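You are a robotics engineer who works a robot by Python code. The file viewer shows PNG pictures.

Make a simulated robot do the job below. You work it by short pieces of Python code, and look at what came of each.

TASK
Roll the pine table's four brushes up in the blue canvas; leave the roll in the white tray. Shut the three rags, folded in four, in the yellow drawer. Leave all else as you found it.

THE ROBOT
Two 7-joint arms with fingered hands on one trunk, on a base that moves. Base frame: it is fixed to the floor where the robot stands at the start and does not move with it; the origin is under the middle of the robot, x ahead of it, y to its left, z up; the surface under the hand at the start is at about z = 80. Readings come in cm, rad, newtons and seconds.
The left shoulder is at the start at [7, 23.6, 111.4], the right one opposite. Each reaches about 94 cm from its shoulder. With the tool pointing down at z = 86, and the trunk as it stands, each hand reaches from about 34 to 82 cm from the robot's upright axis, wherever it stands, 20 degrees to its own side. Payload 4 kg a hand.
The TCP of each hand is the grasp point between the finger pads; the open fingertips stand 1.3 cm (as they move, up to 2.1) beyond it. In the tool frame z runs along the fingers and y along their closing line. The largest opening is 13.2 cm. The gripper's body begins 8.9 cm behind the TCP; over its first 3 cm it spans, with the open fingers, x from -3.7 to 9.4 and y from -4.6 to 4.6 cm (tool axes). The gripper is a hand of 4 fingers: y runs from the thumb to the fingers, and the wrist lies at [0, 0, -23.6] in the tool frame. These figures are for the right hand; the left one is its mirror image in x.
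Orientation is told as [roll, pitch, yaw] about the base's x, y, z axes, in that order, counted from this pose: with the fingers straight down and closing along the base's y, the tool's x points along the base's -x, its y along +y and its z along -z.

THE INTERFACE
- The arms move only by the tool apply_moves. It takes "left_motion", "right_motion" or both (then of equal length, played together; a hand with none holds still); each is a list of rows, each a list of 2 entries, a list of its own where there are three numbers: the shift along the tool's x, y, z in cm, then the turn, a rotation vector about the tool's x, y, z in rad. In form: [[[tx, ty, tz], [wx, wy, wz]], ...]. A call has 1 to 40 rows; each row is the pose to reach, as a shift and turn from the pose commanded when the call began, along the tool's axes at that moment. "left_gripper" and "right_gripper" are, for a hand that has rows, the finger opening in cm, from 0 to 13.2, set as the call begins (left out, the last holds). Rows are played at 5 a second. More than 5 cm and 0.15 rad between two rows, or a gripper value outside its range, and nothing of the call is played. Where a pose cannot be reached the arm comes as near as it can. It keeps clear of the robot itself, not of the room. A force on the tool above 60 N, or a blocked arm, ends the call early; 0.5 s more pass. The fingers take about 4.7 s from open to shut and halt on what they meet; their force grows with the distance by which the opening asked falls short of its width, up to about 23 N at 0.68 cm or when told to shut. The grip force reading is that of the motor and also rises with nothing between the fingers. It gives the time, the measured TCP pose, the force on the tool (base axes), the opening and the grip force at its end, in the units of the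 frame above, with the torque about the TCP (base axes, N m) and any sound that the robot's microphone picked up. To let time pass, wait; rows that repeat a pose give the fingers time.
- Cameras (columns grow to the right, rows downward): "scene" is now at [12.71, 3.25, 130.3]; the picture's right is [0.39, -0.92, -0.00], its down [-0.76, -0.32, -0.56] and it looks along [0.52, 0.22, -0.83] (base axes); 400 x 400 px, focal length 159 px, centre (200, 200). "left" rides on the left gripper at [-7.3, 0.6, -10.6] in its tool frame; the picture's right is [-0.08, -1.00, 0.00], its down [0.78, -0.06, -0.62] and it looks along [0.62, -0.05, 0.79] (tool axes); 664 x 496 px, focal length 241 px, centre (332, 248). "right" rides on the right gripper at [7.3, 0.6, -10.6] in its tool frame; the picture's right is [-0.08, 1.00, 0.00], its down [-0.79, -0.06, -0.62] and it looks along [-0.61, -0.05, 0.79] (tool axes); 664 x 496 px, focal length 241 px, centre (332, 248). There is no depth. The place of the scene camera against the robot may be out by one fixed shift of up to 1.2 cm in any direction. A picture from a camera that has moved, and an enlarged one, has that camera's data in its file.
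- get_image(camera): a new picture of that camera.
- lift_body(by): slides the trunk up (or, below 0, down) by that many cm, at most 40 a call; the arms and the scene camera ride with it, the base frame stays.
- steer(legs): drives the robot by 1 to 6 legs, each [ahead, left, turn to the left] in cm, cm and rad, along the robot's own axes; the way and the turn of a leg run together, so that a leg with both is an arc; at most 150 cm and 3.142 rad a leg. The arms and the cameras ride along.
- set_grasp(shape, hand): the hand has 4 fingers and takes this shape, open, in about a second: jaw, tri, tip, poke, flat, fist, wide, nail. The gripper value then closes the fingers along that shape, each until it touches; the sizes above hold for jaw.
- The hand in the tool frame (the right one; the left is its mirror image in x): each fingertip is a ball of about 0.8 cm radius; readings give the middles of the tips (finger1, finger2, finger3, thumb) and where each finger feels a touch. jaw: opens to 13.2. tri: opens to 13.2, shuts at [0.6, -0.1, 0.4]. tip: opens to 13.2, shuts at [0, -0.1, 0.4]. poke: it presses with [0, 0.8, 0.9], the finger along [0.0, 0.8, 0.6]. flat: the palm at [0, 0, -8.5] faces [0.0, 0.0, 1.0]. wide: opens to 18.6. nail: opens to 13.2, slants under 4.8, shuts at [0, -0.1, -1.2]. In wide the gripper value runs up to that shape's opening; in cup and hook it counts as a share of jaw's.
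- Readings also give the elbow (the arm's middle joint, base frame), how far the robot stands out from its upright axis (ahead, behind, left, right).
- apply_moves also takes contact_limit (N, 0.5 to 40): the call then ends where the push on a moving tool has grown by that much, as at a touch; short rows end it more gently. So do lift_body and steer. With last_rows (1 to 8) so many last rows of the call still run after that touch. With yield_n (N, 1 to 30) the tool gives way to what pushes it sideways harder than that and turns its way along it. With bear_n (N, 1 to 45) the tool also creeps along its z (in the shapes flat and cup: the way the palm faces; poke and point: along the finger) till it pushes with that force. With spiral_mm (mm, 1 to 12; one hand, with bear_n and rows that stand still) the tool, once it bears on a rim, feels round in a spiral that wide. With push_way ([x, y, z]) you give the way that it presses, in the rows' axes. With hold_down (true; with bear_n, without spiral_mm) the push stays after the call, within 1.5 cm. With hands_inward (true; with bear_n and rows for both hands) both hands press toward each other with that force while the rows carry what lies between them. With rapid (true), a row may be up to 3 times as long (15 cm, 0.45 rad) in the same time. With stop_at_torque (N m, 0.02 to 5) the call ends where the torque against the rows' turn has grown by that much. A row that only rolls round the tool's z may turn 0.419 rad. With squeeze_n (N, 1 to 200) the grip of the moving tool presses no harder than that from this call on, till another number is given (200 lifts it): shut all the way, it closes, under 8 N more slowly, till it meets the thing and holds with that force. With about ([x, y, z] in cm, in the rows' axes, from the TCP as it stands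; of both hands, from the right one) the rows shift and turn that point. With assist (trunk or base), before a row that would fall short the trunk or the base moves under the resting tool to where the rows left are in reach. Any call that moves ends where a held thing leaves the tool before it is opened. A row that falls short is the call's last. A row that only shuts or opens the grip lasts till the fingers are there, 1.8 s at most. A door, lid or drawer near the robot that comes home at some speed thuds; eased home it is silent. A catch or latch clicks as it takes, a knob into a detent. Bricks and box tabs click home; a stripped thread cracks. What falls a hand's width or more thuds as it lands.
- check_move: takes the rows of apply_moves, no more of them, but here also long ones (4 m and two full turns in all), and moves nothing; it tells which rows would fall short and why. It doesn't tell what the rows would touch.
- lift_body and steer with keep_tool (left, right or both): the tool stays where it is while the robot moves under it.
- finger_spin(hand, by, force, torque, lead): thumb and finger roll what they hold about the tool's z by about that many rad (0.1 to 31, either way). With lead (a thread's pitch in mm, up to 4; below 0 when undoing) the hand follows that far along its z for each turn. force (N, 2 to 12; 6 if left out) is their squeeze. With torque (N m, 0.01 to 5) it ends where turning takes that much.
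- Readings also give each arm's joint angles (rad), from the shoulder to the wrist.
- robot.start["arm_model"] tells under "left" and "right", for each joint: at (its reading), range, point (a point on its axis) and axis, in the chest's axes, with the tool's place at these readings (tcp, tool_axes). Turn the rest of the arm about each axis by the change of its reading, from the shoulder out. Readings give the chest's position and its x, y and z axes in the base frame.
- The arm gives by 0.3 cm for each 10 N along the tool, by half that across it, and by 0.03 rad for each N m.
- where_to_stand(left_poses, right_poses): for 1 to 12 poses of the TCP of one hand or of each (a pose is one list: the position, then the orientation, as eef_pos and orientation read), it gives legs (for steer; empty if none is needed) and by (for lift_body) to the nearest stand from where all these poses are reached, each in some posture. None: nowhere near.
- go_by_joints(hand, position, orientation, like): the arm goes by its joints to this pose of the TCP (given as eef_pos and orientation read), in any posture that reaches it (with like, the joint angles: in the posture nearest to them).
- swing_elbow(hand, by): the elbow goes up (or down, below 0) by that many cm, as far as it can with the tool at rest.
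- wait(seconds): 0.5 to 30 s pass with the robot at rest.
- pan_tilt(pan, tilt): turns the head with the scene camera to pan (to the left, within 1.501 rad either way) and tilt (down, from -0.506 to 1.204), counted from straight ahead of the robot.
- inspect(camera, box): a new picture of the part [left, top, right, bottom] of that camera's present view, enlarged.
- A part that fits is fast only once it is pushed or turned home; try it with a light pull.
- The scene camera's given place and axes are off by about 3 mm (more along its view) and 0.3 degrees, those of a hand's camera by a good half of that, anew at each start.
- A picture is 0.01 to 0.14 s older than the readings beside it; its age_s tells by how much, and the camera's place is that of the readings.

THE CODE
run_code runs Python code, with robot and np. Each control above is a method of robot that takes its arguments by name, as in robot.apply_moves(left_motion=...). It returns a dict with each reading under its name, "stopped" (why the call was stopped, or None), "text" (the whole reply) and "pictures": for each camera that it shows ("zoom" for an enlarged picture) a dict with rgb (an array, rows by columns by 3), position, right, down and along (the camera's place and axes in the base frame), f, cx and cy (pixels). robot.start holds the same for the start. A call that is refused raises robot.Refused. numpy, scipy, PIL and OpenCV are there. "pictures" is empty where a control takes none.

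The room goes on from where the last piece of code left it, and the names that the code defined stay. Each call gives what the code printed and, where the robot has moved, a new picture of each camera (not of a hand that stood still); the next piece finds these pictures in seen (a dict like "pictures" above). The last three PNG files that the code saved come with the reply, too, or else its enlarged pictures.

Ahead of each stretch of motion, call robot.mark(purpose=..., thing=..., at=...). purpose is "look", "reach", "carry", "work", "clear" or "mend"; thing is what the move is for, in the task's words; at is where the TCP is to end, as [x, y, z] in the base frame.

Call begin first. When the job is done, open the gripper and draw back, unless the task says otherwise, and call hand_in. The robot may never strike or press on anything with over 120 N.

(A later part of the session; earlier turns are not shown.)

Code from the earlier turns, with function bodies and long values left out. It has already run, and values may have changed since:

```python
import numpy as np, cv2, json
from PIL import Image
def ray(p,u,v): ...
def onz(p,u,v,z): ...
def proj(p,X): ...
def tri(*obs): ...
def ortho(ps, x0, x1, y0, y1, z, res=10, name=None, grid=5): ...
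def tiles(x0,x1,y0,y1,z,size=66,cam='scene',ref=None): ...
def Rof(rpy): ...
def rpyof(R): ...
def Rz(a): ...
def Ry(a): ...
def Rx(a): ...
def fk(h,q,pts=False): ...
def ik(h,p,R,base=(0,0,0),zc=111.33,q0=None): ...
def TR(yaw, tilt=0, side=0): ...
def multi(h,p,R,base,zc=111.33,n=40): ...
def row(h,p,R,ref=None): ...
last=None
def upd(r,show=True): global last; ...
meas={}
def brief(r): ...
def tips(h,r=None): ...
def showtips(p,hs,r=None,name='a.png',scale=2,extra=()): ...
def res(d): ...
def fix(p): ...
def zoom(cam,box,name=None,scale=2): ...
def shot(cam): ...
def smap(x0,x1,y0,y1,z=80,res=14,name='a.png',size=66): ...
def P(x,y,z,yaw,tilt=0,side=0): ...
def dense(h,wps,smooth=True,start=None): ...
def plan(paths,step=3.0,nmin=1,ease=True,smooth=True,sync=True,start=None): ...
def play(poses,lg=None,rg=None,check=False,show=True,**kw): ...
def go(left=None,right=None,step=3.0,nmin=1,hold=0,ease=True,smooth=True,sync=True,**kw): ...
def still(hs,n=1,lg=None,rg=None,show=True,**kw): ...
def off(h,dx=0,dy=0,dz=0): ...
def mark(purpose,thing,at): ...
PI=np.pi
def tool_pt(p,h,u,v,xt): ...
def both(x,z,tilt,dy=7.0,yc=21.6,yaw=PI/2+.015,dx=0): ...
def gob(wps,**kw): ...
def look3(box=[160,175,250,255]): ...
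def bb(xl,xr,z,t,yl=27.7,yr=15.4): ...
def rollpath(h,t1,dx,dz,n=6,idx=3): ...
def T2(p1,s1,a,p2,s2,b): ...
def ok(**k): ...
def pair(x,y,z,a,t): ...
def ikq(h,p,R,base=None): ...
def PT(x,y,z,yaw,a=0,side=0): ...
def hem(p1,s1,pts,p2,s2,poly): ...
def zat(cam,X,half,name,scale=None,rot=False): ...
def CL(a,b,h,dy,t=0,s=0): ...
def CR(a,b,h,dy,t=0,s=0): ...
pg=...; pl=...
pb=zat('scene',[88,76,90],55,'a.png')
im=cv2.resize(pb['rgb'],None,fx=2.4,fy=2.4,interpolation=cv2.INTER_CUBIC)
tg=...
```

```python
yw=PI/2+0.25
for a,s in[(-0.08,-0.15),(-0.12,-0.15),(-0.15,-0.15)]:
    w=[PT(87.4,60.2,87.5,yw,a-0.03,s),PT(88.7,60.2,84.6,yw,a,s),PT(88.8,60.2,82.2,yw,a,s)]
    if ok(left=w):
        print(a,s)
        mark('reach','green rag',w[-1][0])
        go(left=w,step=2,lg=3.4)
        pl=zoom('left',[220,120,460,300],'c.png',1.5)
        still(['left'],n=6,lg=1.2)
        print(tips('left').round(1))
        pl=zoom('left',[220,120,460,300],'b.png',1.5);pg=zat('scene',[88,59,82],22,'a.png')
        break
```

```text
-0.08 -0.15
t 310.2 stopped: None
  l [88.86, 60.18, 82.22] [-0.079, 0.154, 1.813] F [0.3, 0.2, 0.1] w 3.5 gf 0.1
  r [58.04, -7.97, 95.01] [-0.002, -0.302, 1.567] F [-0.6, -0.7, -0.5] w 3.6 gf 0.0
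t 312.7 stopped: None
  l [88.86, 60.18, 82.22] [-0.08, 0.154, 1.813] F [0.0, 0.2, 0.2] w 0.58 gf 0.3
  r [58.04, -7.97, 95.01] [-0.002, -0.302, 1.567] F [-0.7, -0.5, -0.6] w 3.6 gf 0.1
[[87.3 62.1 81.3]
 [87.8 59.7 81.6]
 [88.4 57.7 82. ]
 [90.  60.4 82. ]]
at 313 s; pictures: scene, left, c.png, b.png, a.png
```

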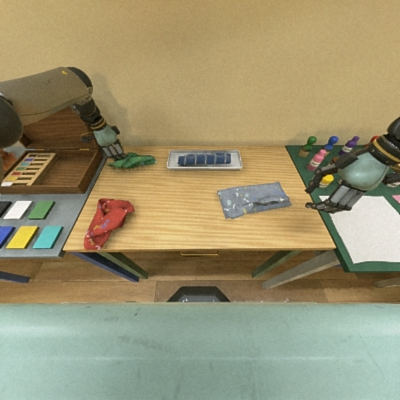

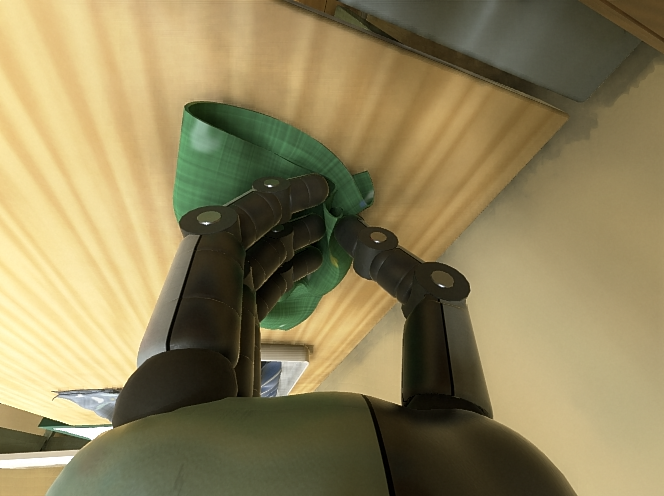

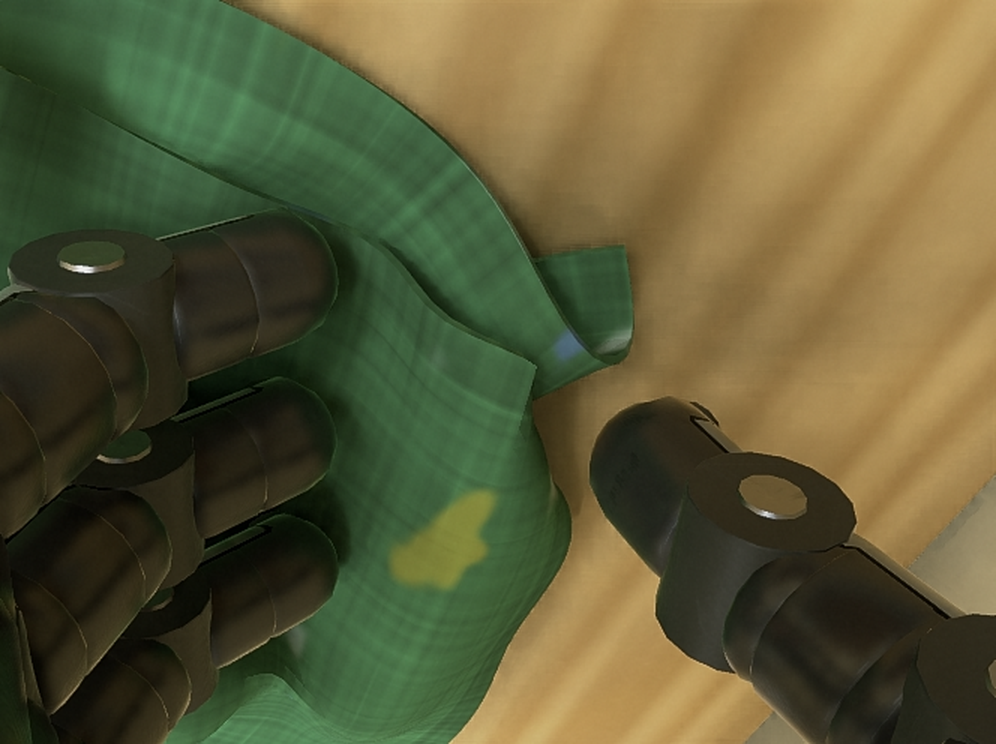

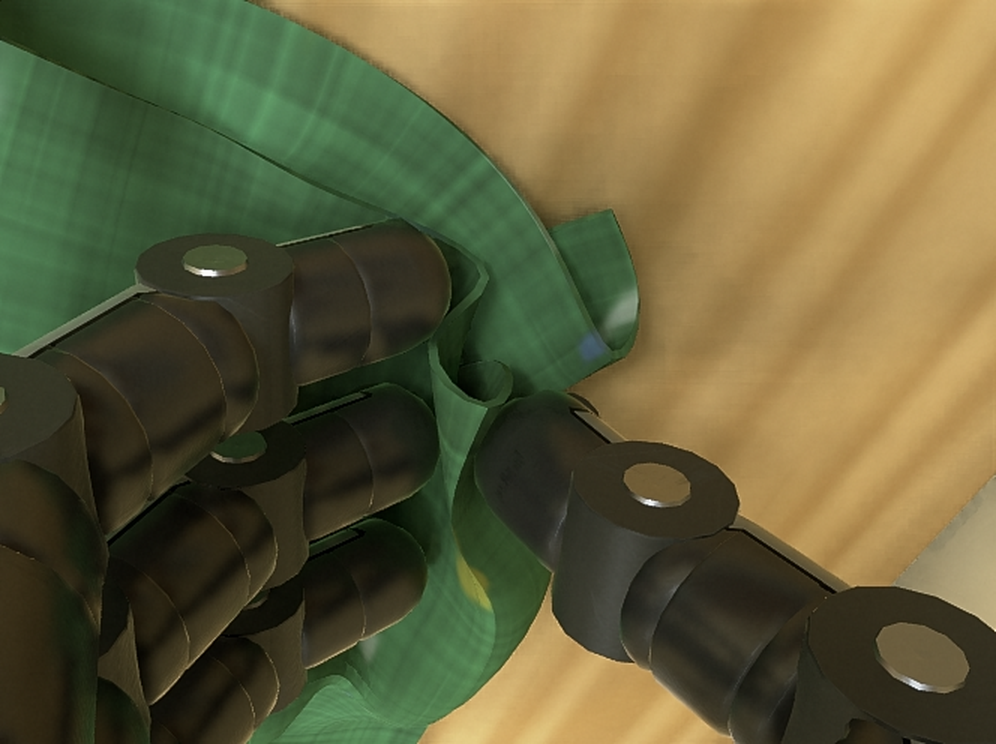

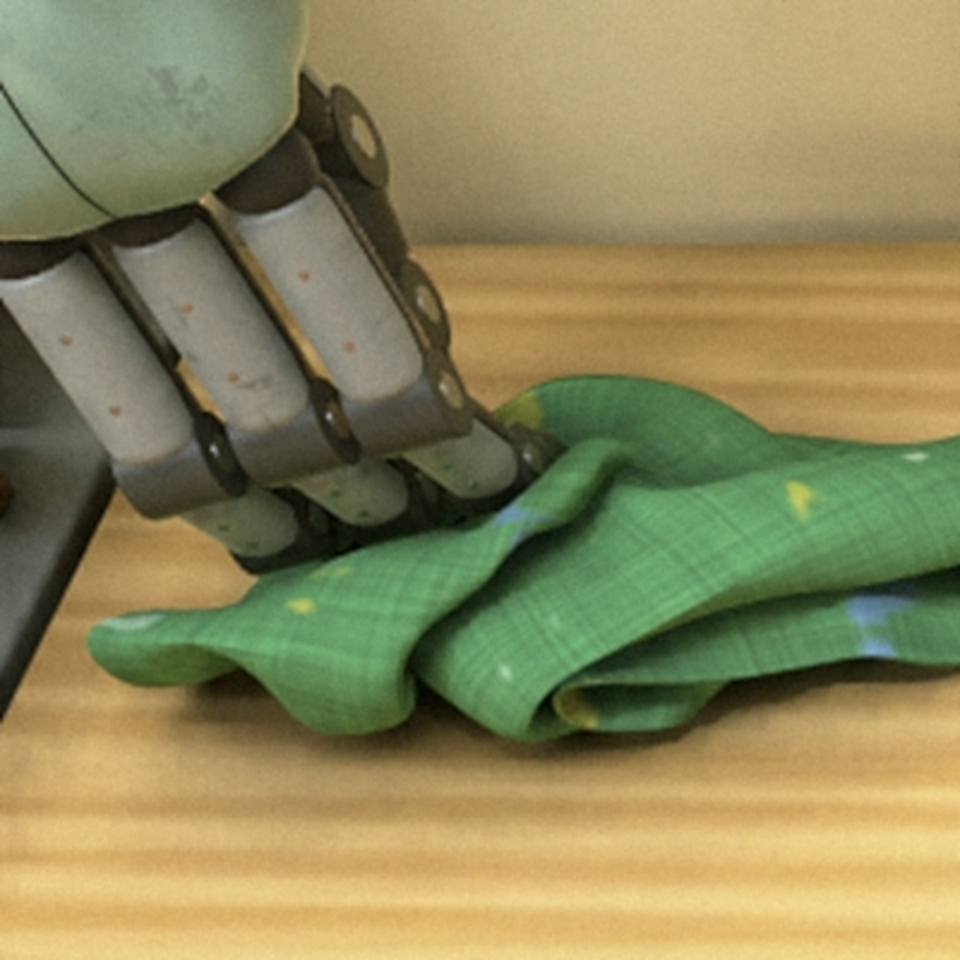

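```python
L=[PT(88,60,85.5,yw,-0.1,-0.15),PT(83.5,56.5,96,PI/2+0.15,-0.1,-0.1),PT(75,48,107,PI/2,-0.08,0),PT(66,41,113,PI/2,-0.05,0)]
Rr=[PT(58.3,-7,95,PI/2,0,0.33),PT(60,-1,95,PI/2,0,0.5),PT(62,6,95,PI/2,0,0.7),PT(64,12,95,PI/2,0,0.85)]
if ok(left=L,right=Rr):
    r=still(['left'],n=3,lg=0,squeeze_n=14)
    mark('carry','green rag',L[-1][0])
    go(left=L,right=Rr,step=2.5,rg=3.4)
    ps=zat('scene',[66,41,98],65,'a.png')
    pr=zat('right',[66,41,95],130,'b.png')
    pl=zoom('left',[200,30,480,330],'c.png',1.5)
```

```text
t 314.0 stopped: None
  l [88.86, 60.19, 82.22] [-0.08, 0.154, 1.813] F [0.0, 0.2, 0.1] w 0.1 gf 14.1
  r [58.03, -7.97, 95.01] [-0.002, -0.302, 1.567] F [-0.6, -0.7, -0.8] w 3.6 gf 0.0
t 318.9 stopped: None
  l [65.85, 40.98, 113.02] [-0.047, 0.003, 1.572] F [0.1, 0.2, -0.2] w 0.0 gf 14.5
  r [63.86, 12.01, 94.97] [0.0, -0.846, 1.578] F [-1.8, -1.9, 0.2] w 3.37 gf 0.1
at 320 s; pictures: scene, right, left, a.png, b.png, c.png
```

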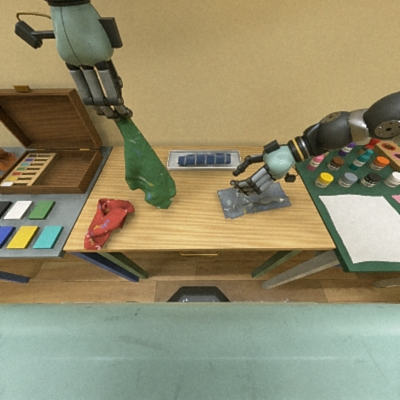

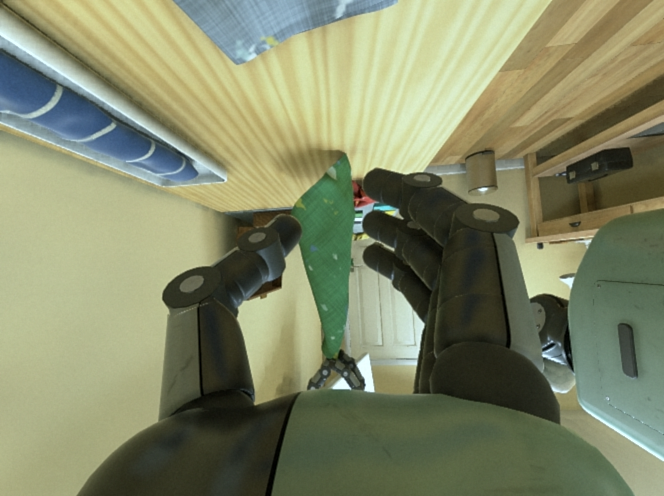

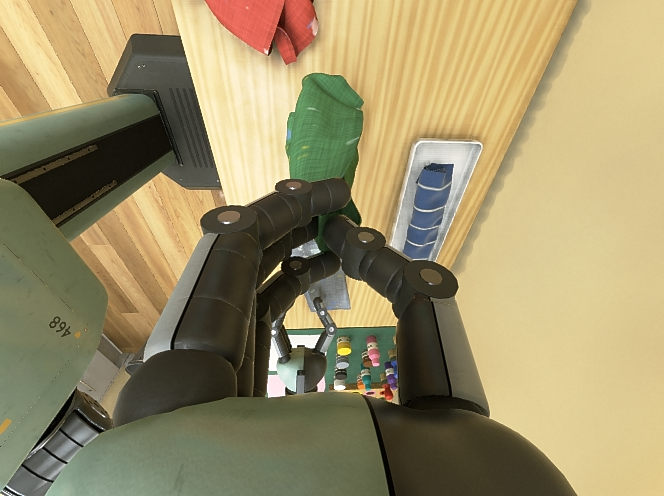

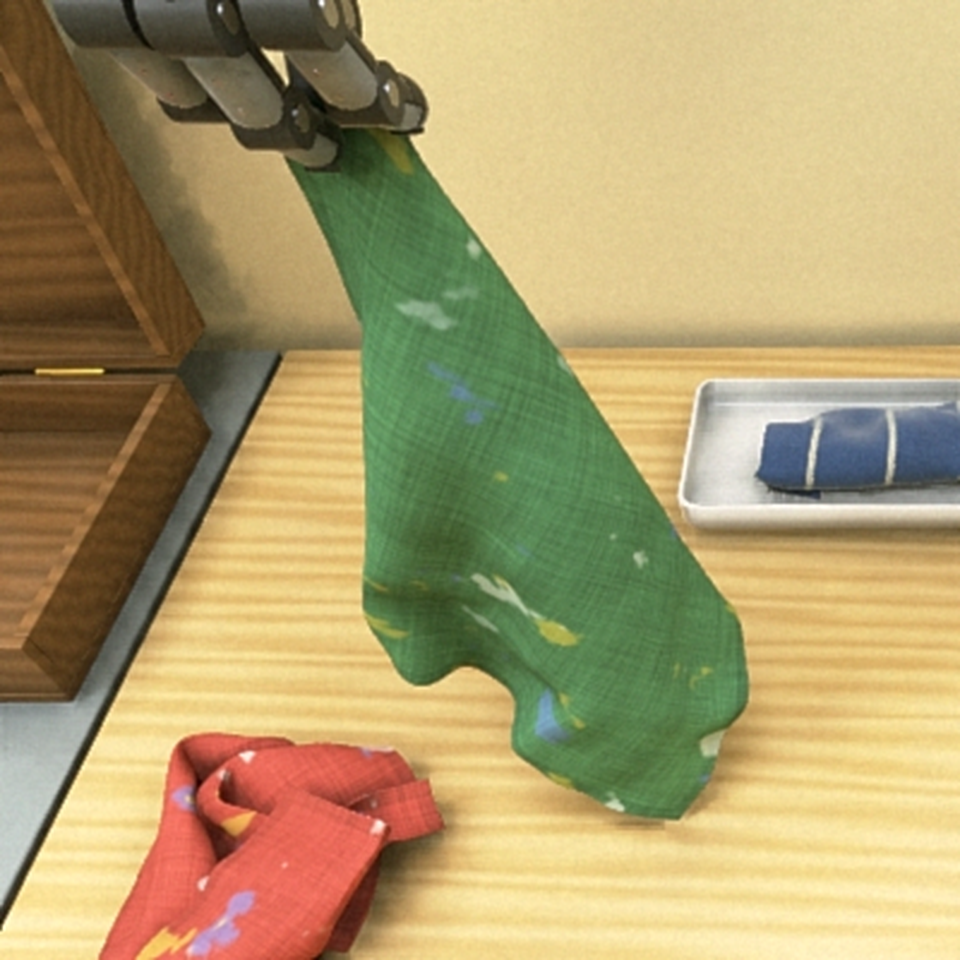

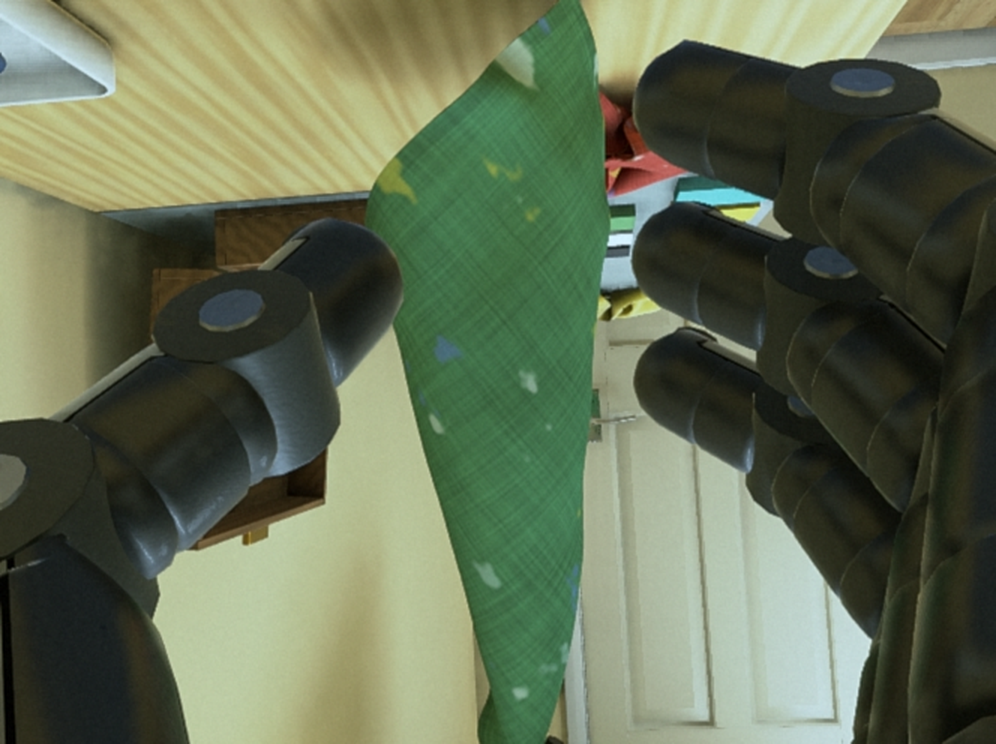

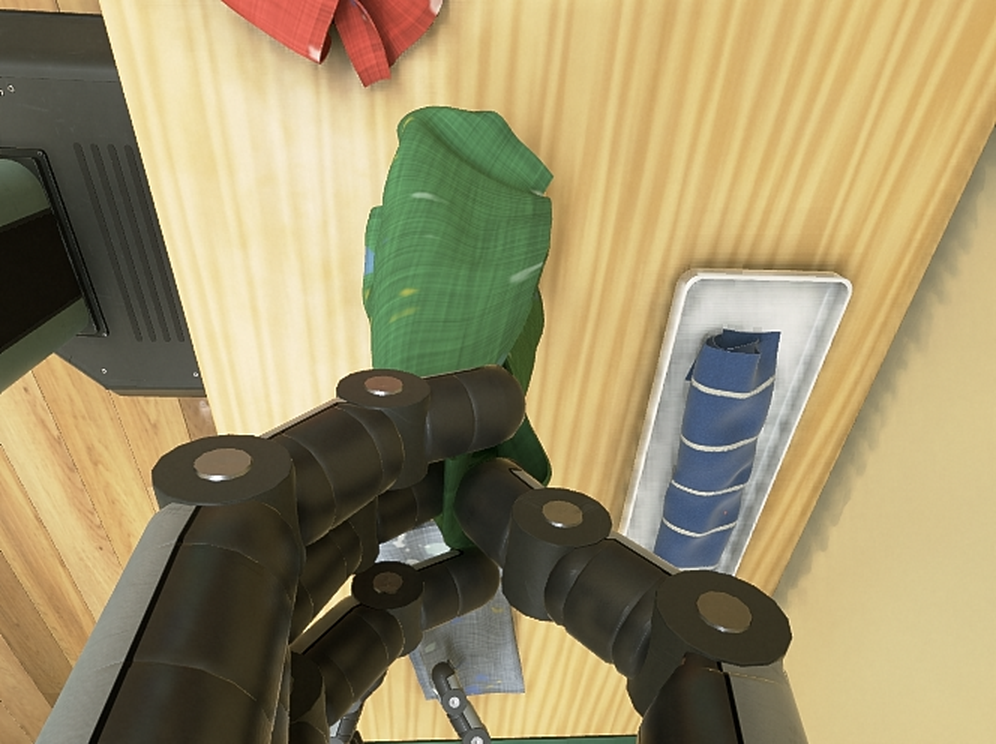

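```python
pl=zoom('left',[270,60,430,180],'a.png',1.5)
pl2=zoom('left',[260,150,420,280],'b.png',1.5)
pr2=zat('right',[66,41,109],50,'c.png')
print(onz(ps,683/2.4,820/2.4,80),meas['left'][0])
```

```text
[61.54 35.21 80.  ] [ 65.85  40.98 113.02]
at 322 s; pictures: a.png, b.png, c.png
```

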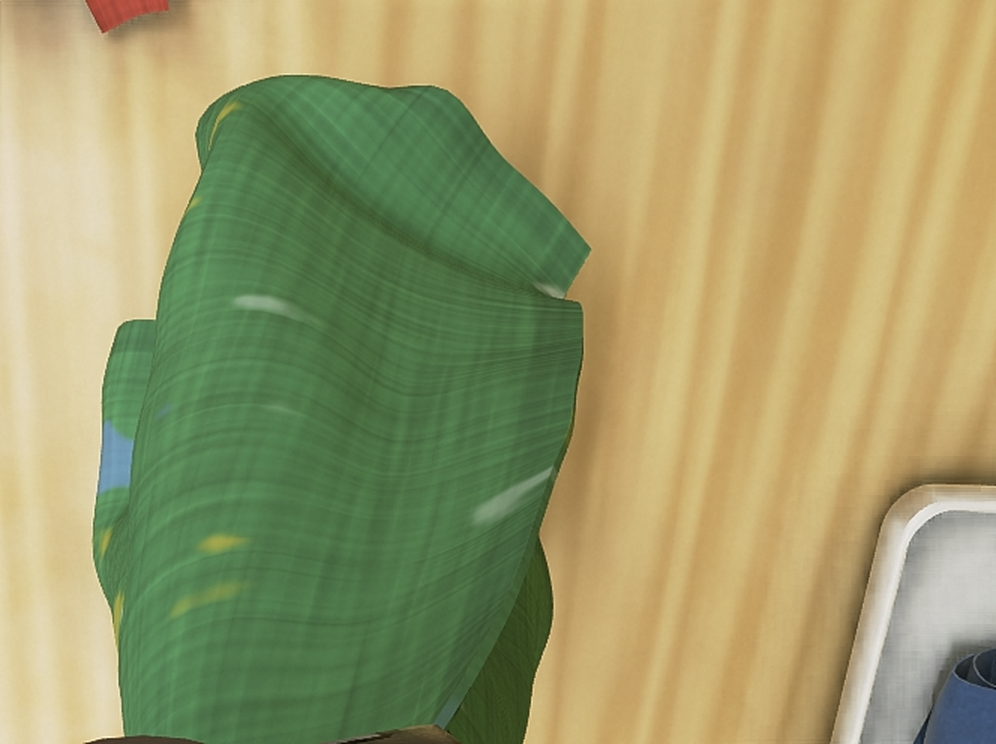

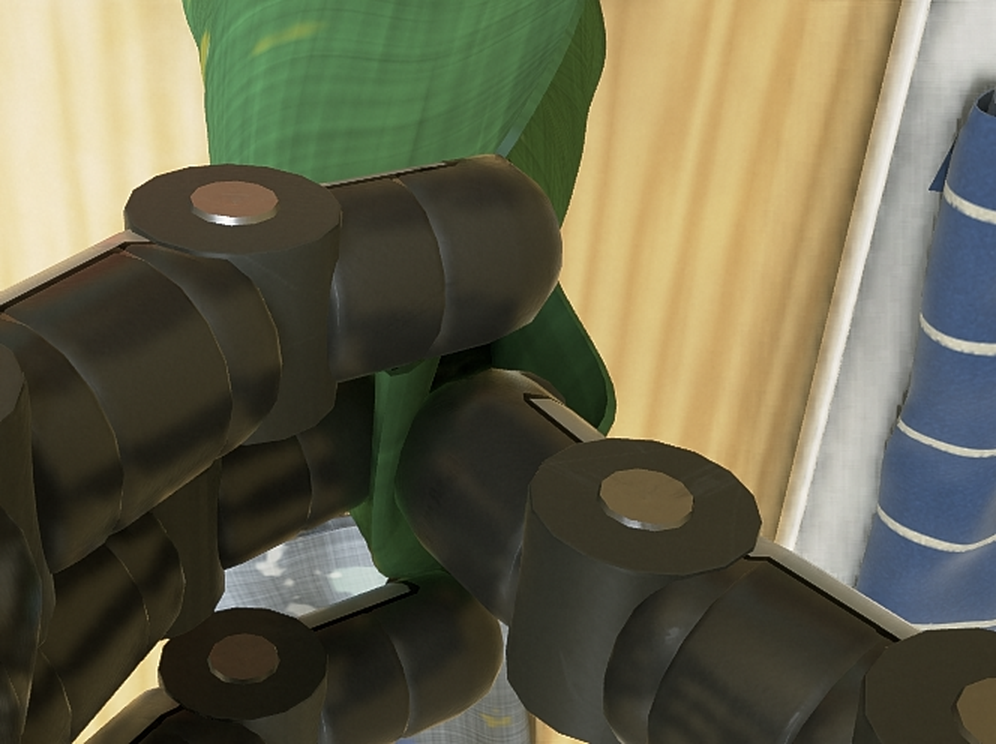

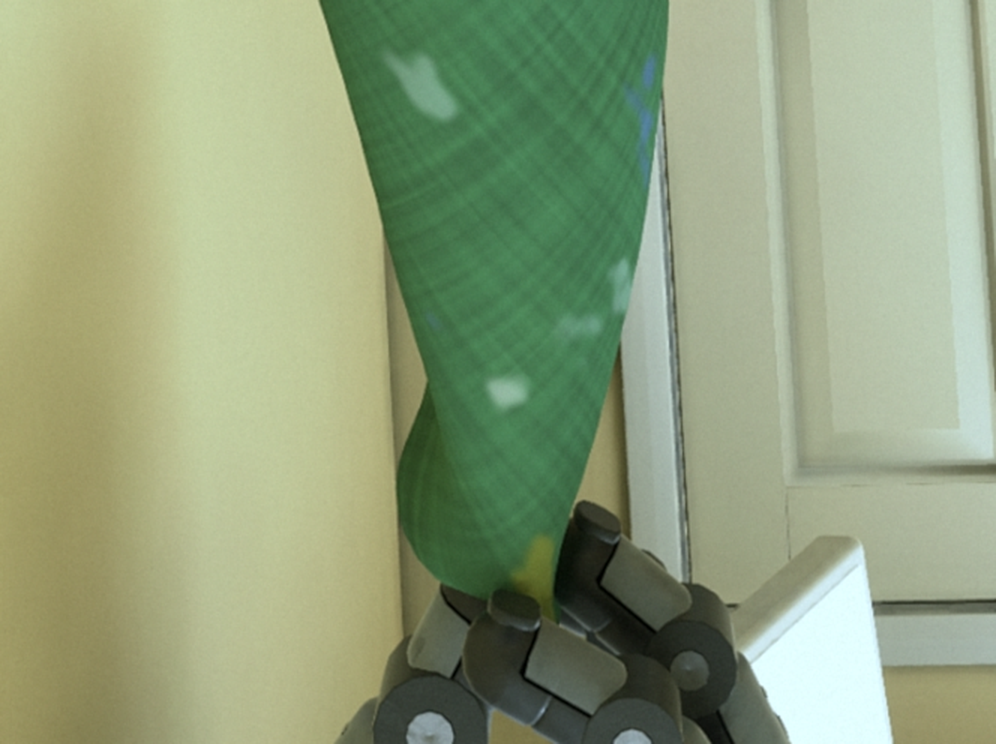

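```python
L=[PT(66,40,115,PI/2-0.3,-0.05,0),PT(66,39,115,-0.1,0,0)]
if ok(left=L):
    mark('work','green rag',L[-1][0])
    go(left=L,step=2.5,hold=2)
    ps=zat('scene',[66,39,98],65,'a.png')
    pr=zat('right',[66,39,95],130,'b.png')
    pl=zoom('left',[200,30,480,330],'c.png',1.5)
```

```text
t 326.2 stopped: None
  l [66.03, 39.03, 115.0] [0.005, -0.004, -0.101] F [0.2, -0.1, -0.1] w 0.0 gf 14.2
  r [63.85, 11.98, 94.97] [0.0, -0.846, 1.578] F [-1.6, -1.5, 0.1] w 3.37 gf 0.1
at 327 s; pictures: scene, left, a.png, b.png, c.png
```

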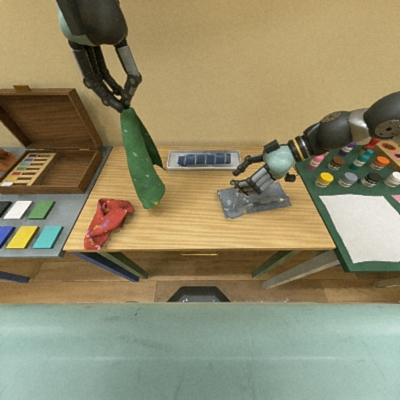

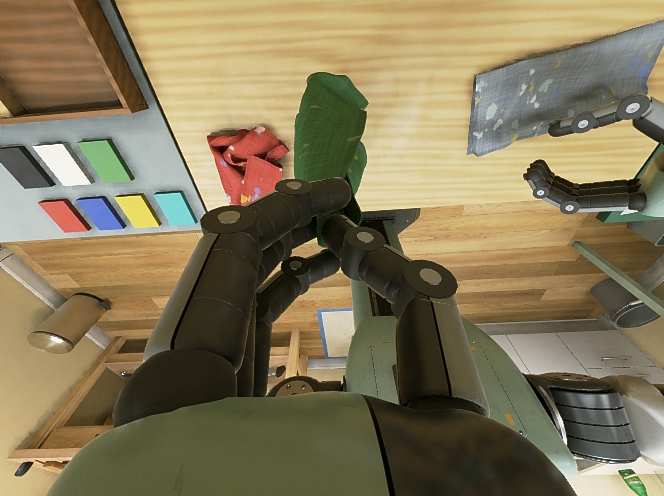

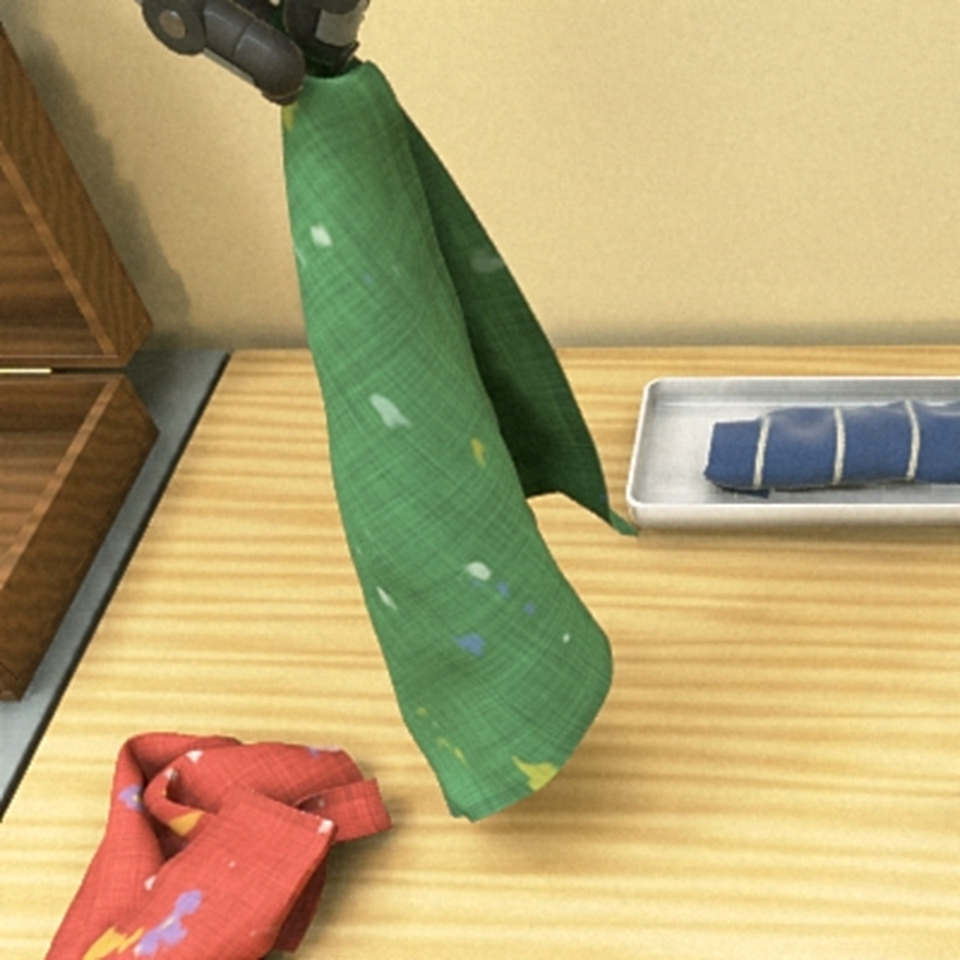

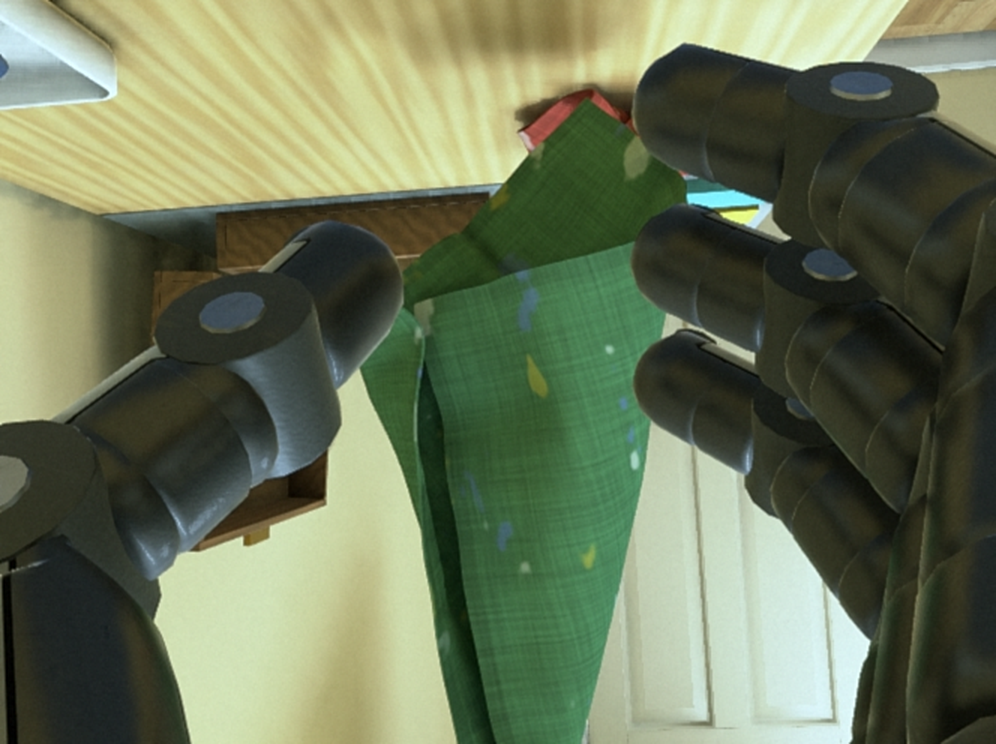

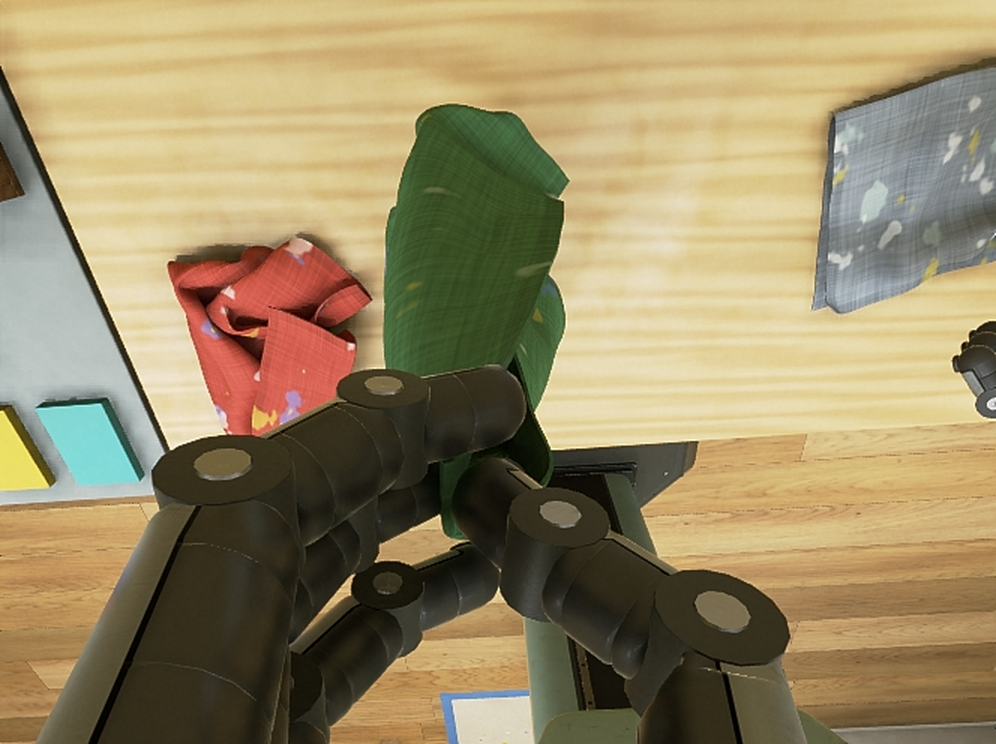

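```python
pr=zat('right',[68,37,93],50,'b.png')
ps=zat('scene',[68,37,92],30,'a.png')
pl=zoom('left',[290,60,430,200],'c.png',1.5)
```

```text
at 327 s; pictures: b.png, a.png, c.png
```

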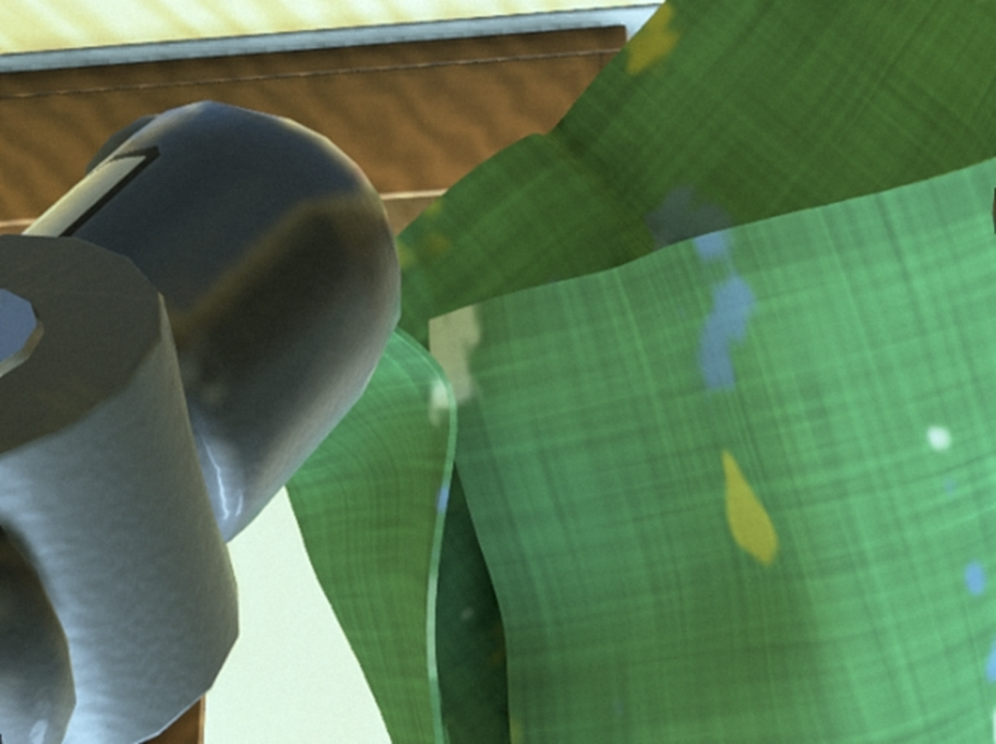

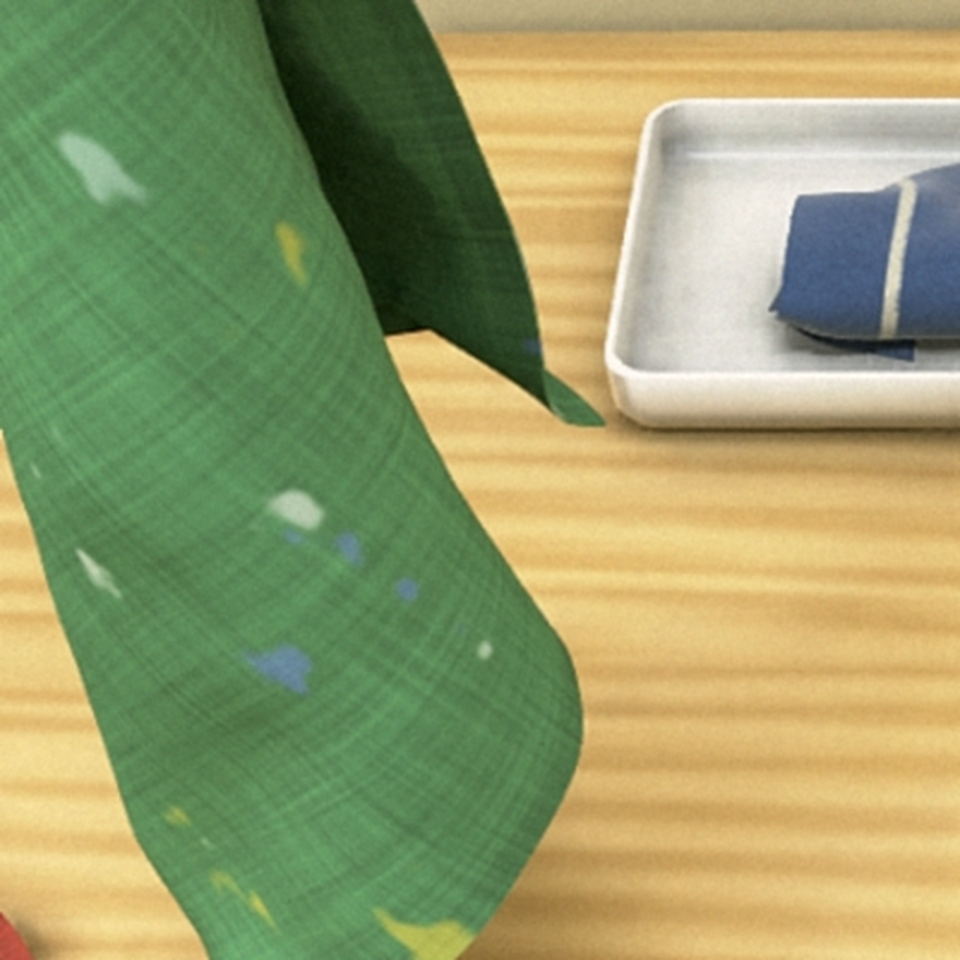

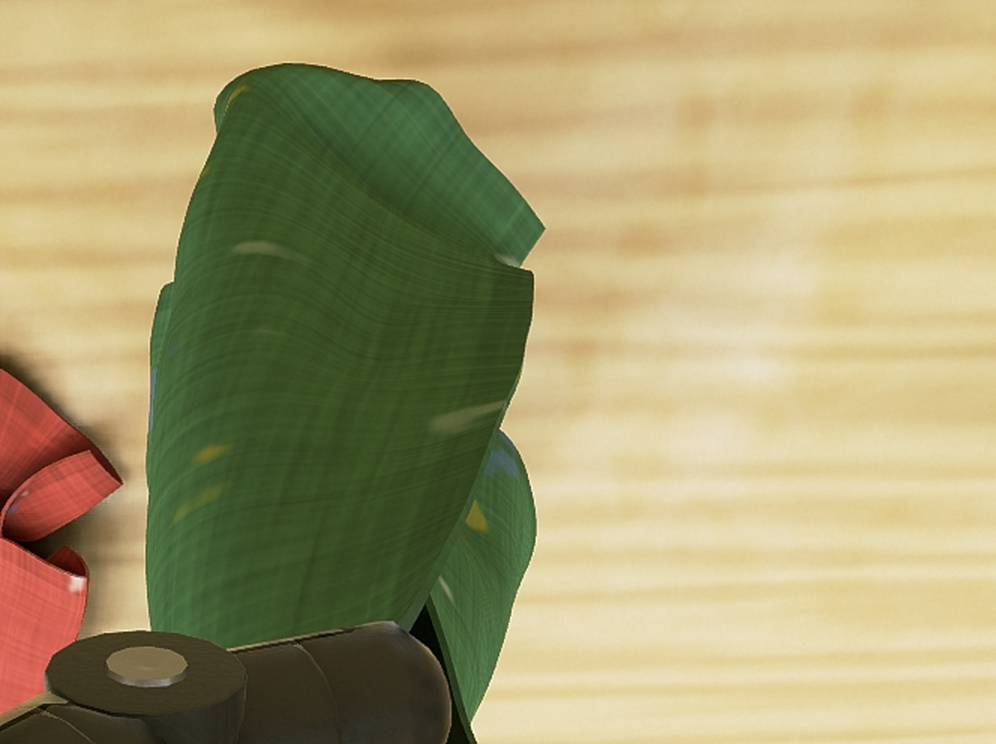

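```python
Ca=T2(ps,2.4,(605,424),pl,1.5,(546,229));print('Ca',Ca,np.linalg.norm(Ca[0]-meas['left'][0]))
print('a-hem blue',T2(ps,2.4,(533,347),pr,1.5,(443,498)),'a-hem bend',T2(ps,2.4,(545,372),pr,1.5,(455,410)))
print('a bottom hem bend',T2(ps,2.4,(430,330),pl,1.5,(425,84)))
bl=T2(pr,1.5,(725,325),pl,1.5,(500,462));ye=T2(pr,1.5,(750,515),pl,1.5,(477,517));print('blue',bl,'yellow',ye, T2(pr,1.5,(750,515),ps,2.4,(291,250)))
print('white',T2(pr,1.5,(938,437),ps,2.4,(485,650)))
o,d=ray(pr,429/1.5,319/1.5)
for y in (36,37,38,39,40,41):
    X=o+d*(y-o[1])/d[1];print(X.round(1),np.linalg.norm(X-meas['left'][0]).round(1),np.linalg.norm(X-bl[0]).round(1),(proj(ps,X)*2.4).round(),(proj(pl,X)*1.5).round())
print('lowest',onz(ps,0,0,80))
```

```text
Ca (array([69.15, 34.55, 92.61]), 0.03) 23.04597361796633
a-hem blue (array([68.83, 35.51, 94.99]), 0.0) a-hem bend (array([68.81, 35.48, 93.9 ]), 0.33)
a bottom hem bend (array([71.59, 37.93, 93.1 ]), 0.66)
blue (array([64.3 , 35.37, 92.65]), 0.08) yellow (array([64.01, 36.14, 95.56]), 0.19) (array([65.69, 38.93, 97.1 ]), 2.21)
white (array([61.29, 35.11, 94.53]), 0.01)
[69.  36.  92.2] 23.2 4.7 [537. 443.] [480. 236.]
[69.1 37.  92.1] 23.2 5.1 [492. 441.] [436. 229.]
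[69.3 38.  91.9] 23.3 5.7 [448. 438.] [391. 222.]
[69.4 39.  91.8] 23.4 6.3 [404. 436.] [347. 215.]
[69.6 40.  91.7] 23.6 7.1 [360. 433.] [303. 207.]
[69.7 41.  91.6] 23.8 7.9 [316. 431.] [259. 200.]
lowest [100.37  61.47  80.  ]
at 327 s; pictures: none, as the robot has not moved
```

```python
print([onz(pl,a/1.5,b/1.5,96).round(1) for a,b in[(533,272),(500,262),(400,205),(300,130)]])
print([onz(pl,a/1.5,b/1.5,z).round(1) for a,b,z in[(546,229,92.6),(490,160,92.3),(425,84,92),(300,65,91)]])
print(T2(ps,2.4,(430,330),pl,1.5,(330,70)),T2(ps,2.4,(490,365),pl,1.5,(470,140)))
hem(ps,2.4,[(430,330),(470,352),(520,386),(560,415)],pl,1.5,[(546,229),(490,160),(425,84),(380,79),(300,65),(240,80)])
print(last['left_joint angles'],last['right_joint angles'])
for x,y,z in[(79,42,106),(64,42,93),(78,42,83)]:
    print(ikq('left',*PT(x,y,z,-PI/2)),ikq('right',*PT(x,y-19,z,PI/2)))
```

```text
[array([68.8, 35.2, 96. ]), array([69. , 35.9, 96. ]), array([70. , 37.9, 96. ]), array([71.3, 39.8, 96. ])]
[array([69.1, 34.6, 92.6]), array([70.4, 35.9, 92.3]), array([71.8, 37.3, 92. ]), array([72.2, 40. , 91. ])]
(array([72.18, 39.11, 92.23]), 0.2) (array([70.68, 36.74, 92.91]), 0.43)
(430, 330) [353.  74.] [72.03 38.82 92.44] 0.01
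(470, 352) [389.  80.] [71.9  38.04 91.95] 0.01
(520, 386) [436.  96.] [71.55 37.01 91.33] 0.0
(560, 415) [485. 154.] [70.48 35.9  91.54] 0.0
[2.815, 0.227, -2.414, 1.623, -1.196, 1.152, -2.213] [2.157, 1.166, -2.121, 2.173, -0.618, 0.546, -0.265]
(0.0, array([ 2.34,  0.15, -2.35,  1.12, -1.43,  0.94,  2.24])) (0.0, array([ 2.38, -0.17, -2.45,  1.05, -1.13,  1.18, -0.42]))
(0.0, array([ 2.16,  0.65, -1.92,  2.02, -1.4 ,  0.43,  2.84])) (0.0, array([ 2.22,  0.2 , -1.96,  1.86, -1.15,  0.54,  0.12]))
(0.0, array([ 1.81,  0.43, -1.91,  1.37, -1.38,  0.27,  2.46])) (0.0, array([ 2.  ,  0.  , -2.26,  1.31, -1.  ,  0.58, -0.2 ]))
at 327 s; pictures: none, as the robot has not moved
```

```python
tg=PT(69.95,36.35,94.0,PI/2-0.58,0,1.05)
pre=(tg[0]-7*tg[1][:,2]+[0,0,-1.5],tg[1]);pre2=(tg[0]-3.5*tg[1][:,2]+[0,0,-.5],tg[1])
if ok(right=[pre,pre2,tg]):
    mark('reach','green rag',tg[0])
    go(right=[pre,pre2,tg],step=2.8,rg=2.8)
    pr=zoom('right',[170,90,490,330],'b.png',1.5)
    pl=zoom('left',[270,50,450,200],'c.png',1.5)
    ps=zat('scene',[68,37,94],35,'a.png')
    print(tips('right').round(1))
```

```text
t 330.4 stopped: None
  l [66.03, 39.16, 115.0] [0.003, -0.004, -0.101] F [0.1, 0.1, 0.0] w 0.0 gf 13.9
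  r [70.11, 36.36, 94.07] [0.005, -1.047, 0.984] F [-3.0, -0.7, -1.7] w 2.75 gf 0.1
[[67.9 37.  91.8]
 [68.6 38.  93.7]
 [69.2 38.9 95.8]
 [72.2 35.4 93.9]]
at 330 s; pictures: scene, right, b.png, c.png, a.png
```

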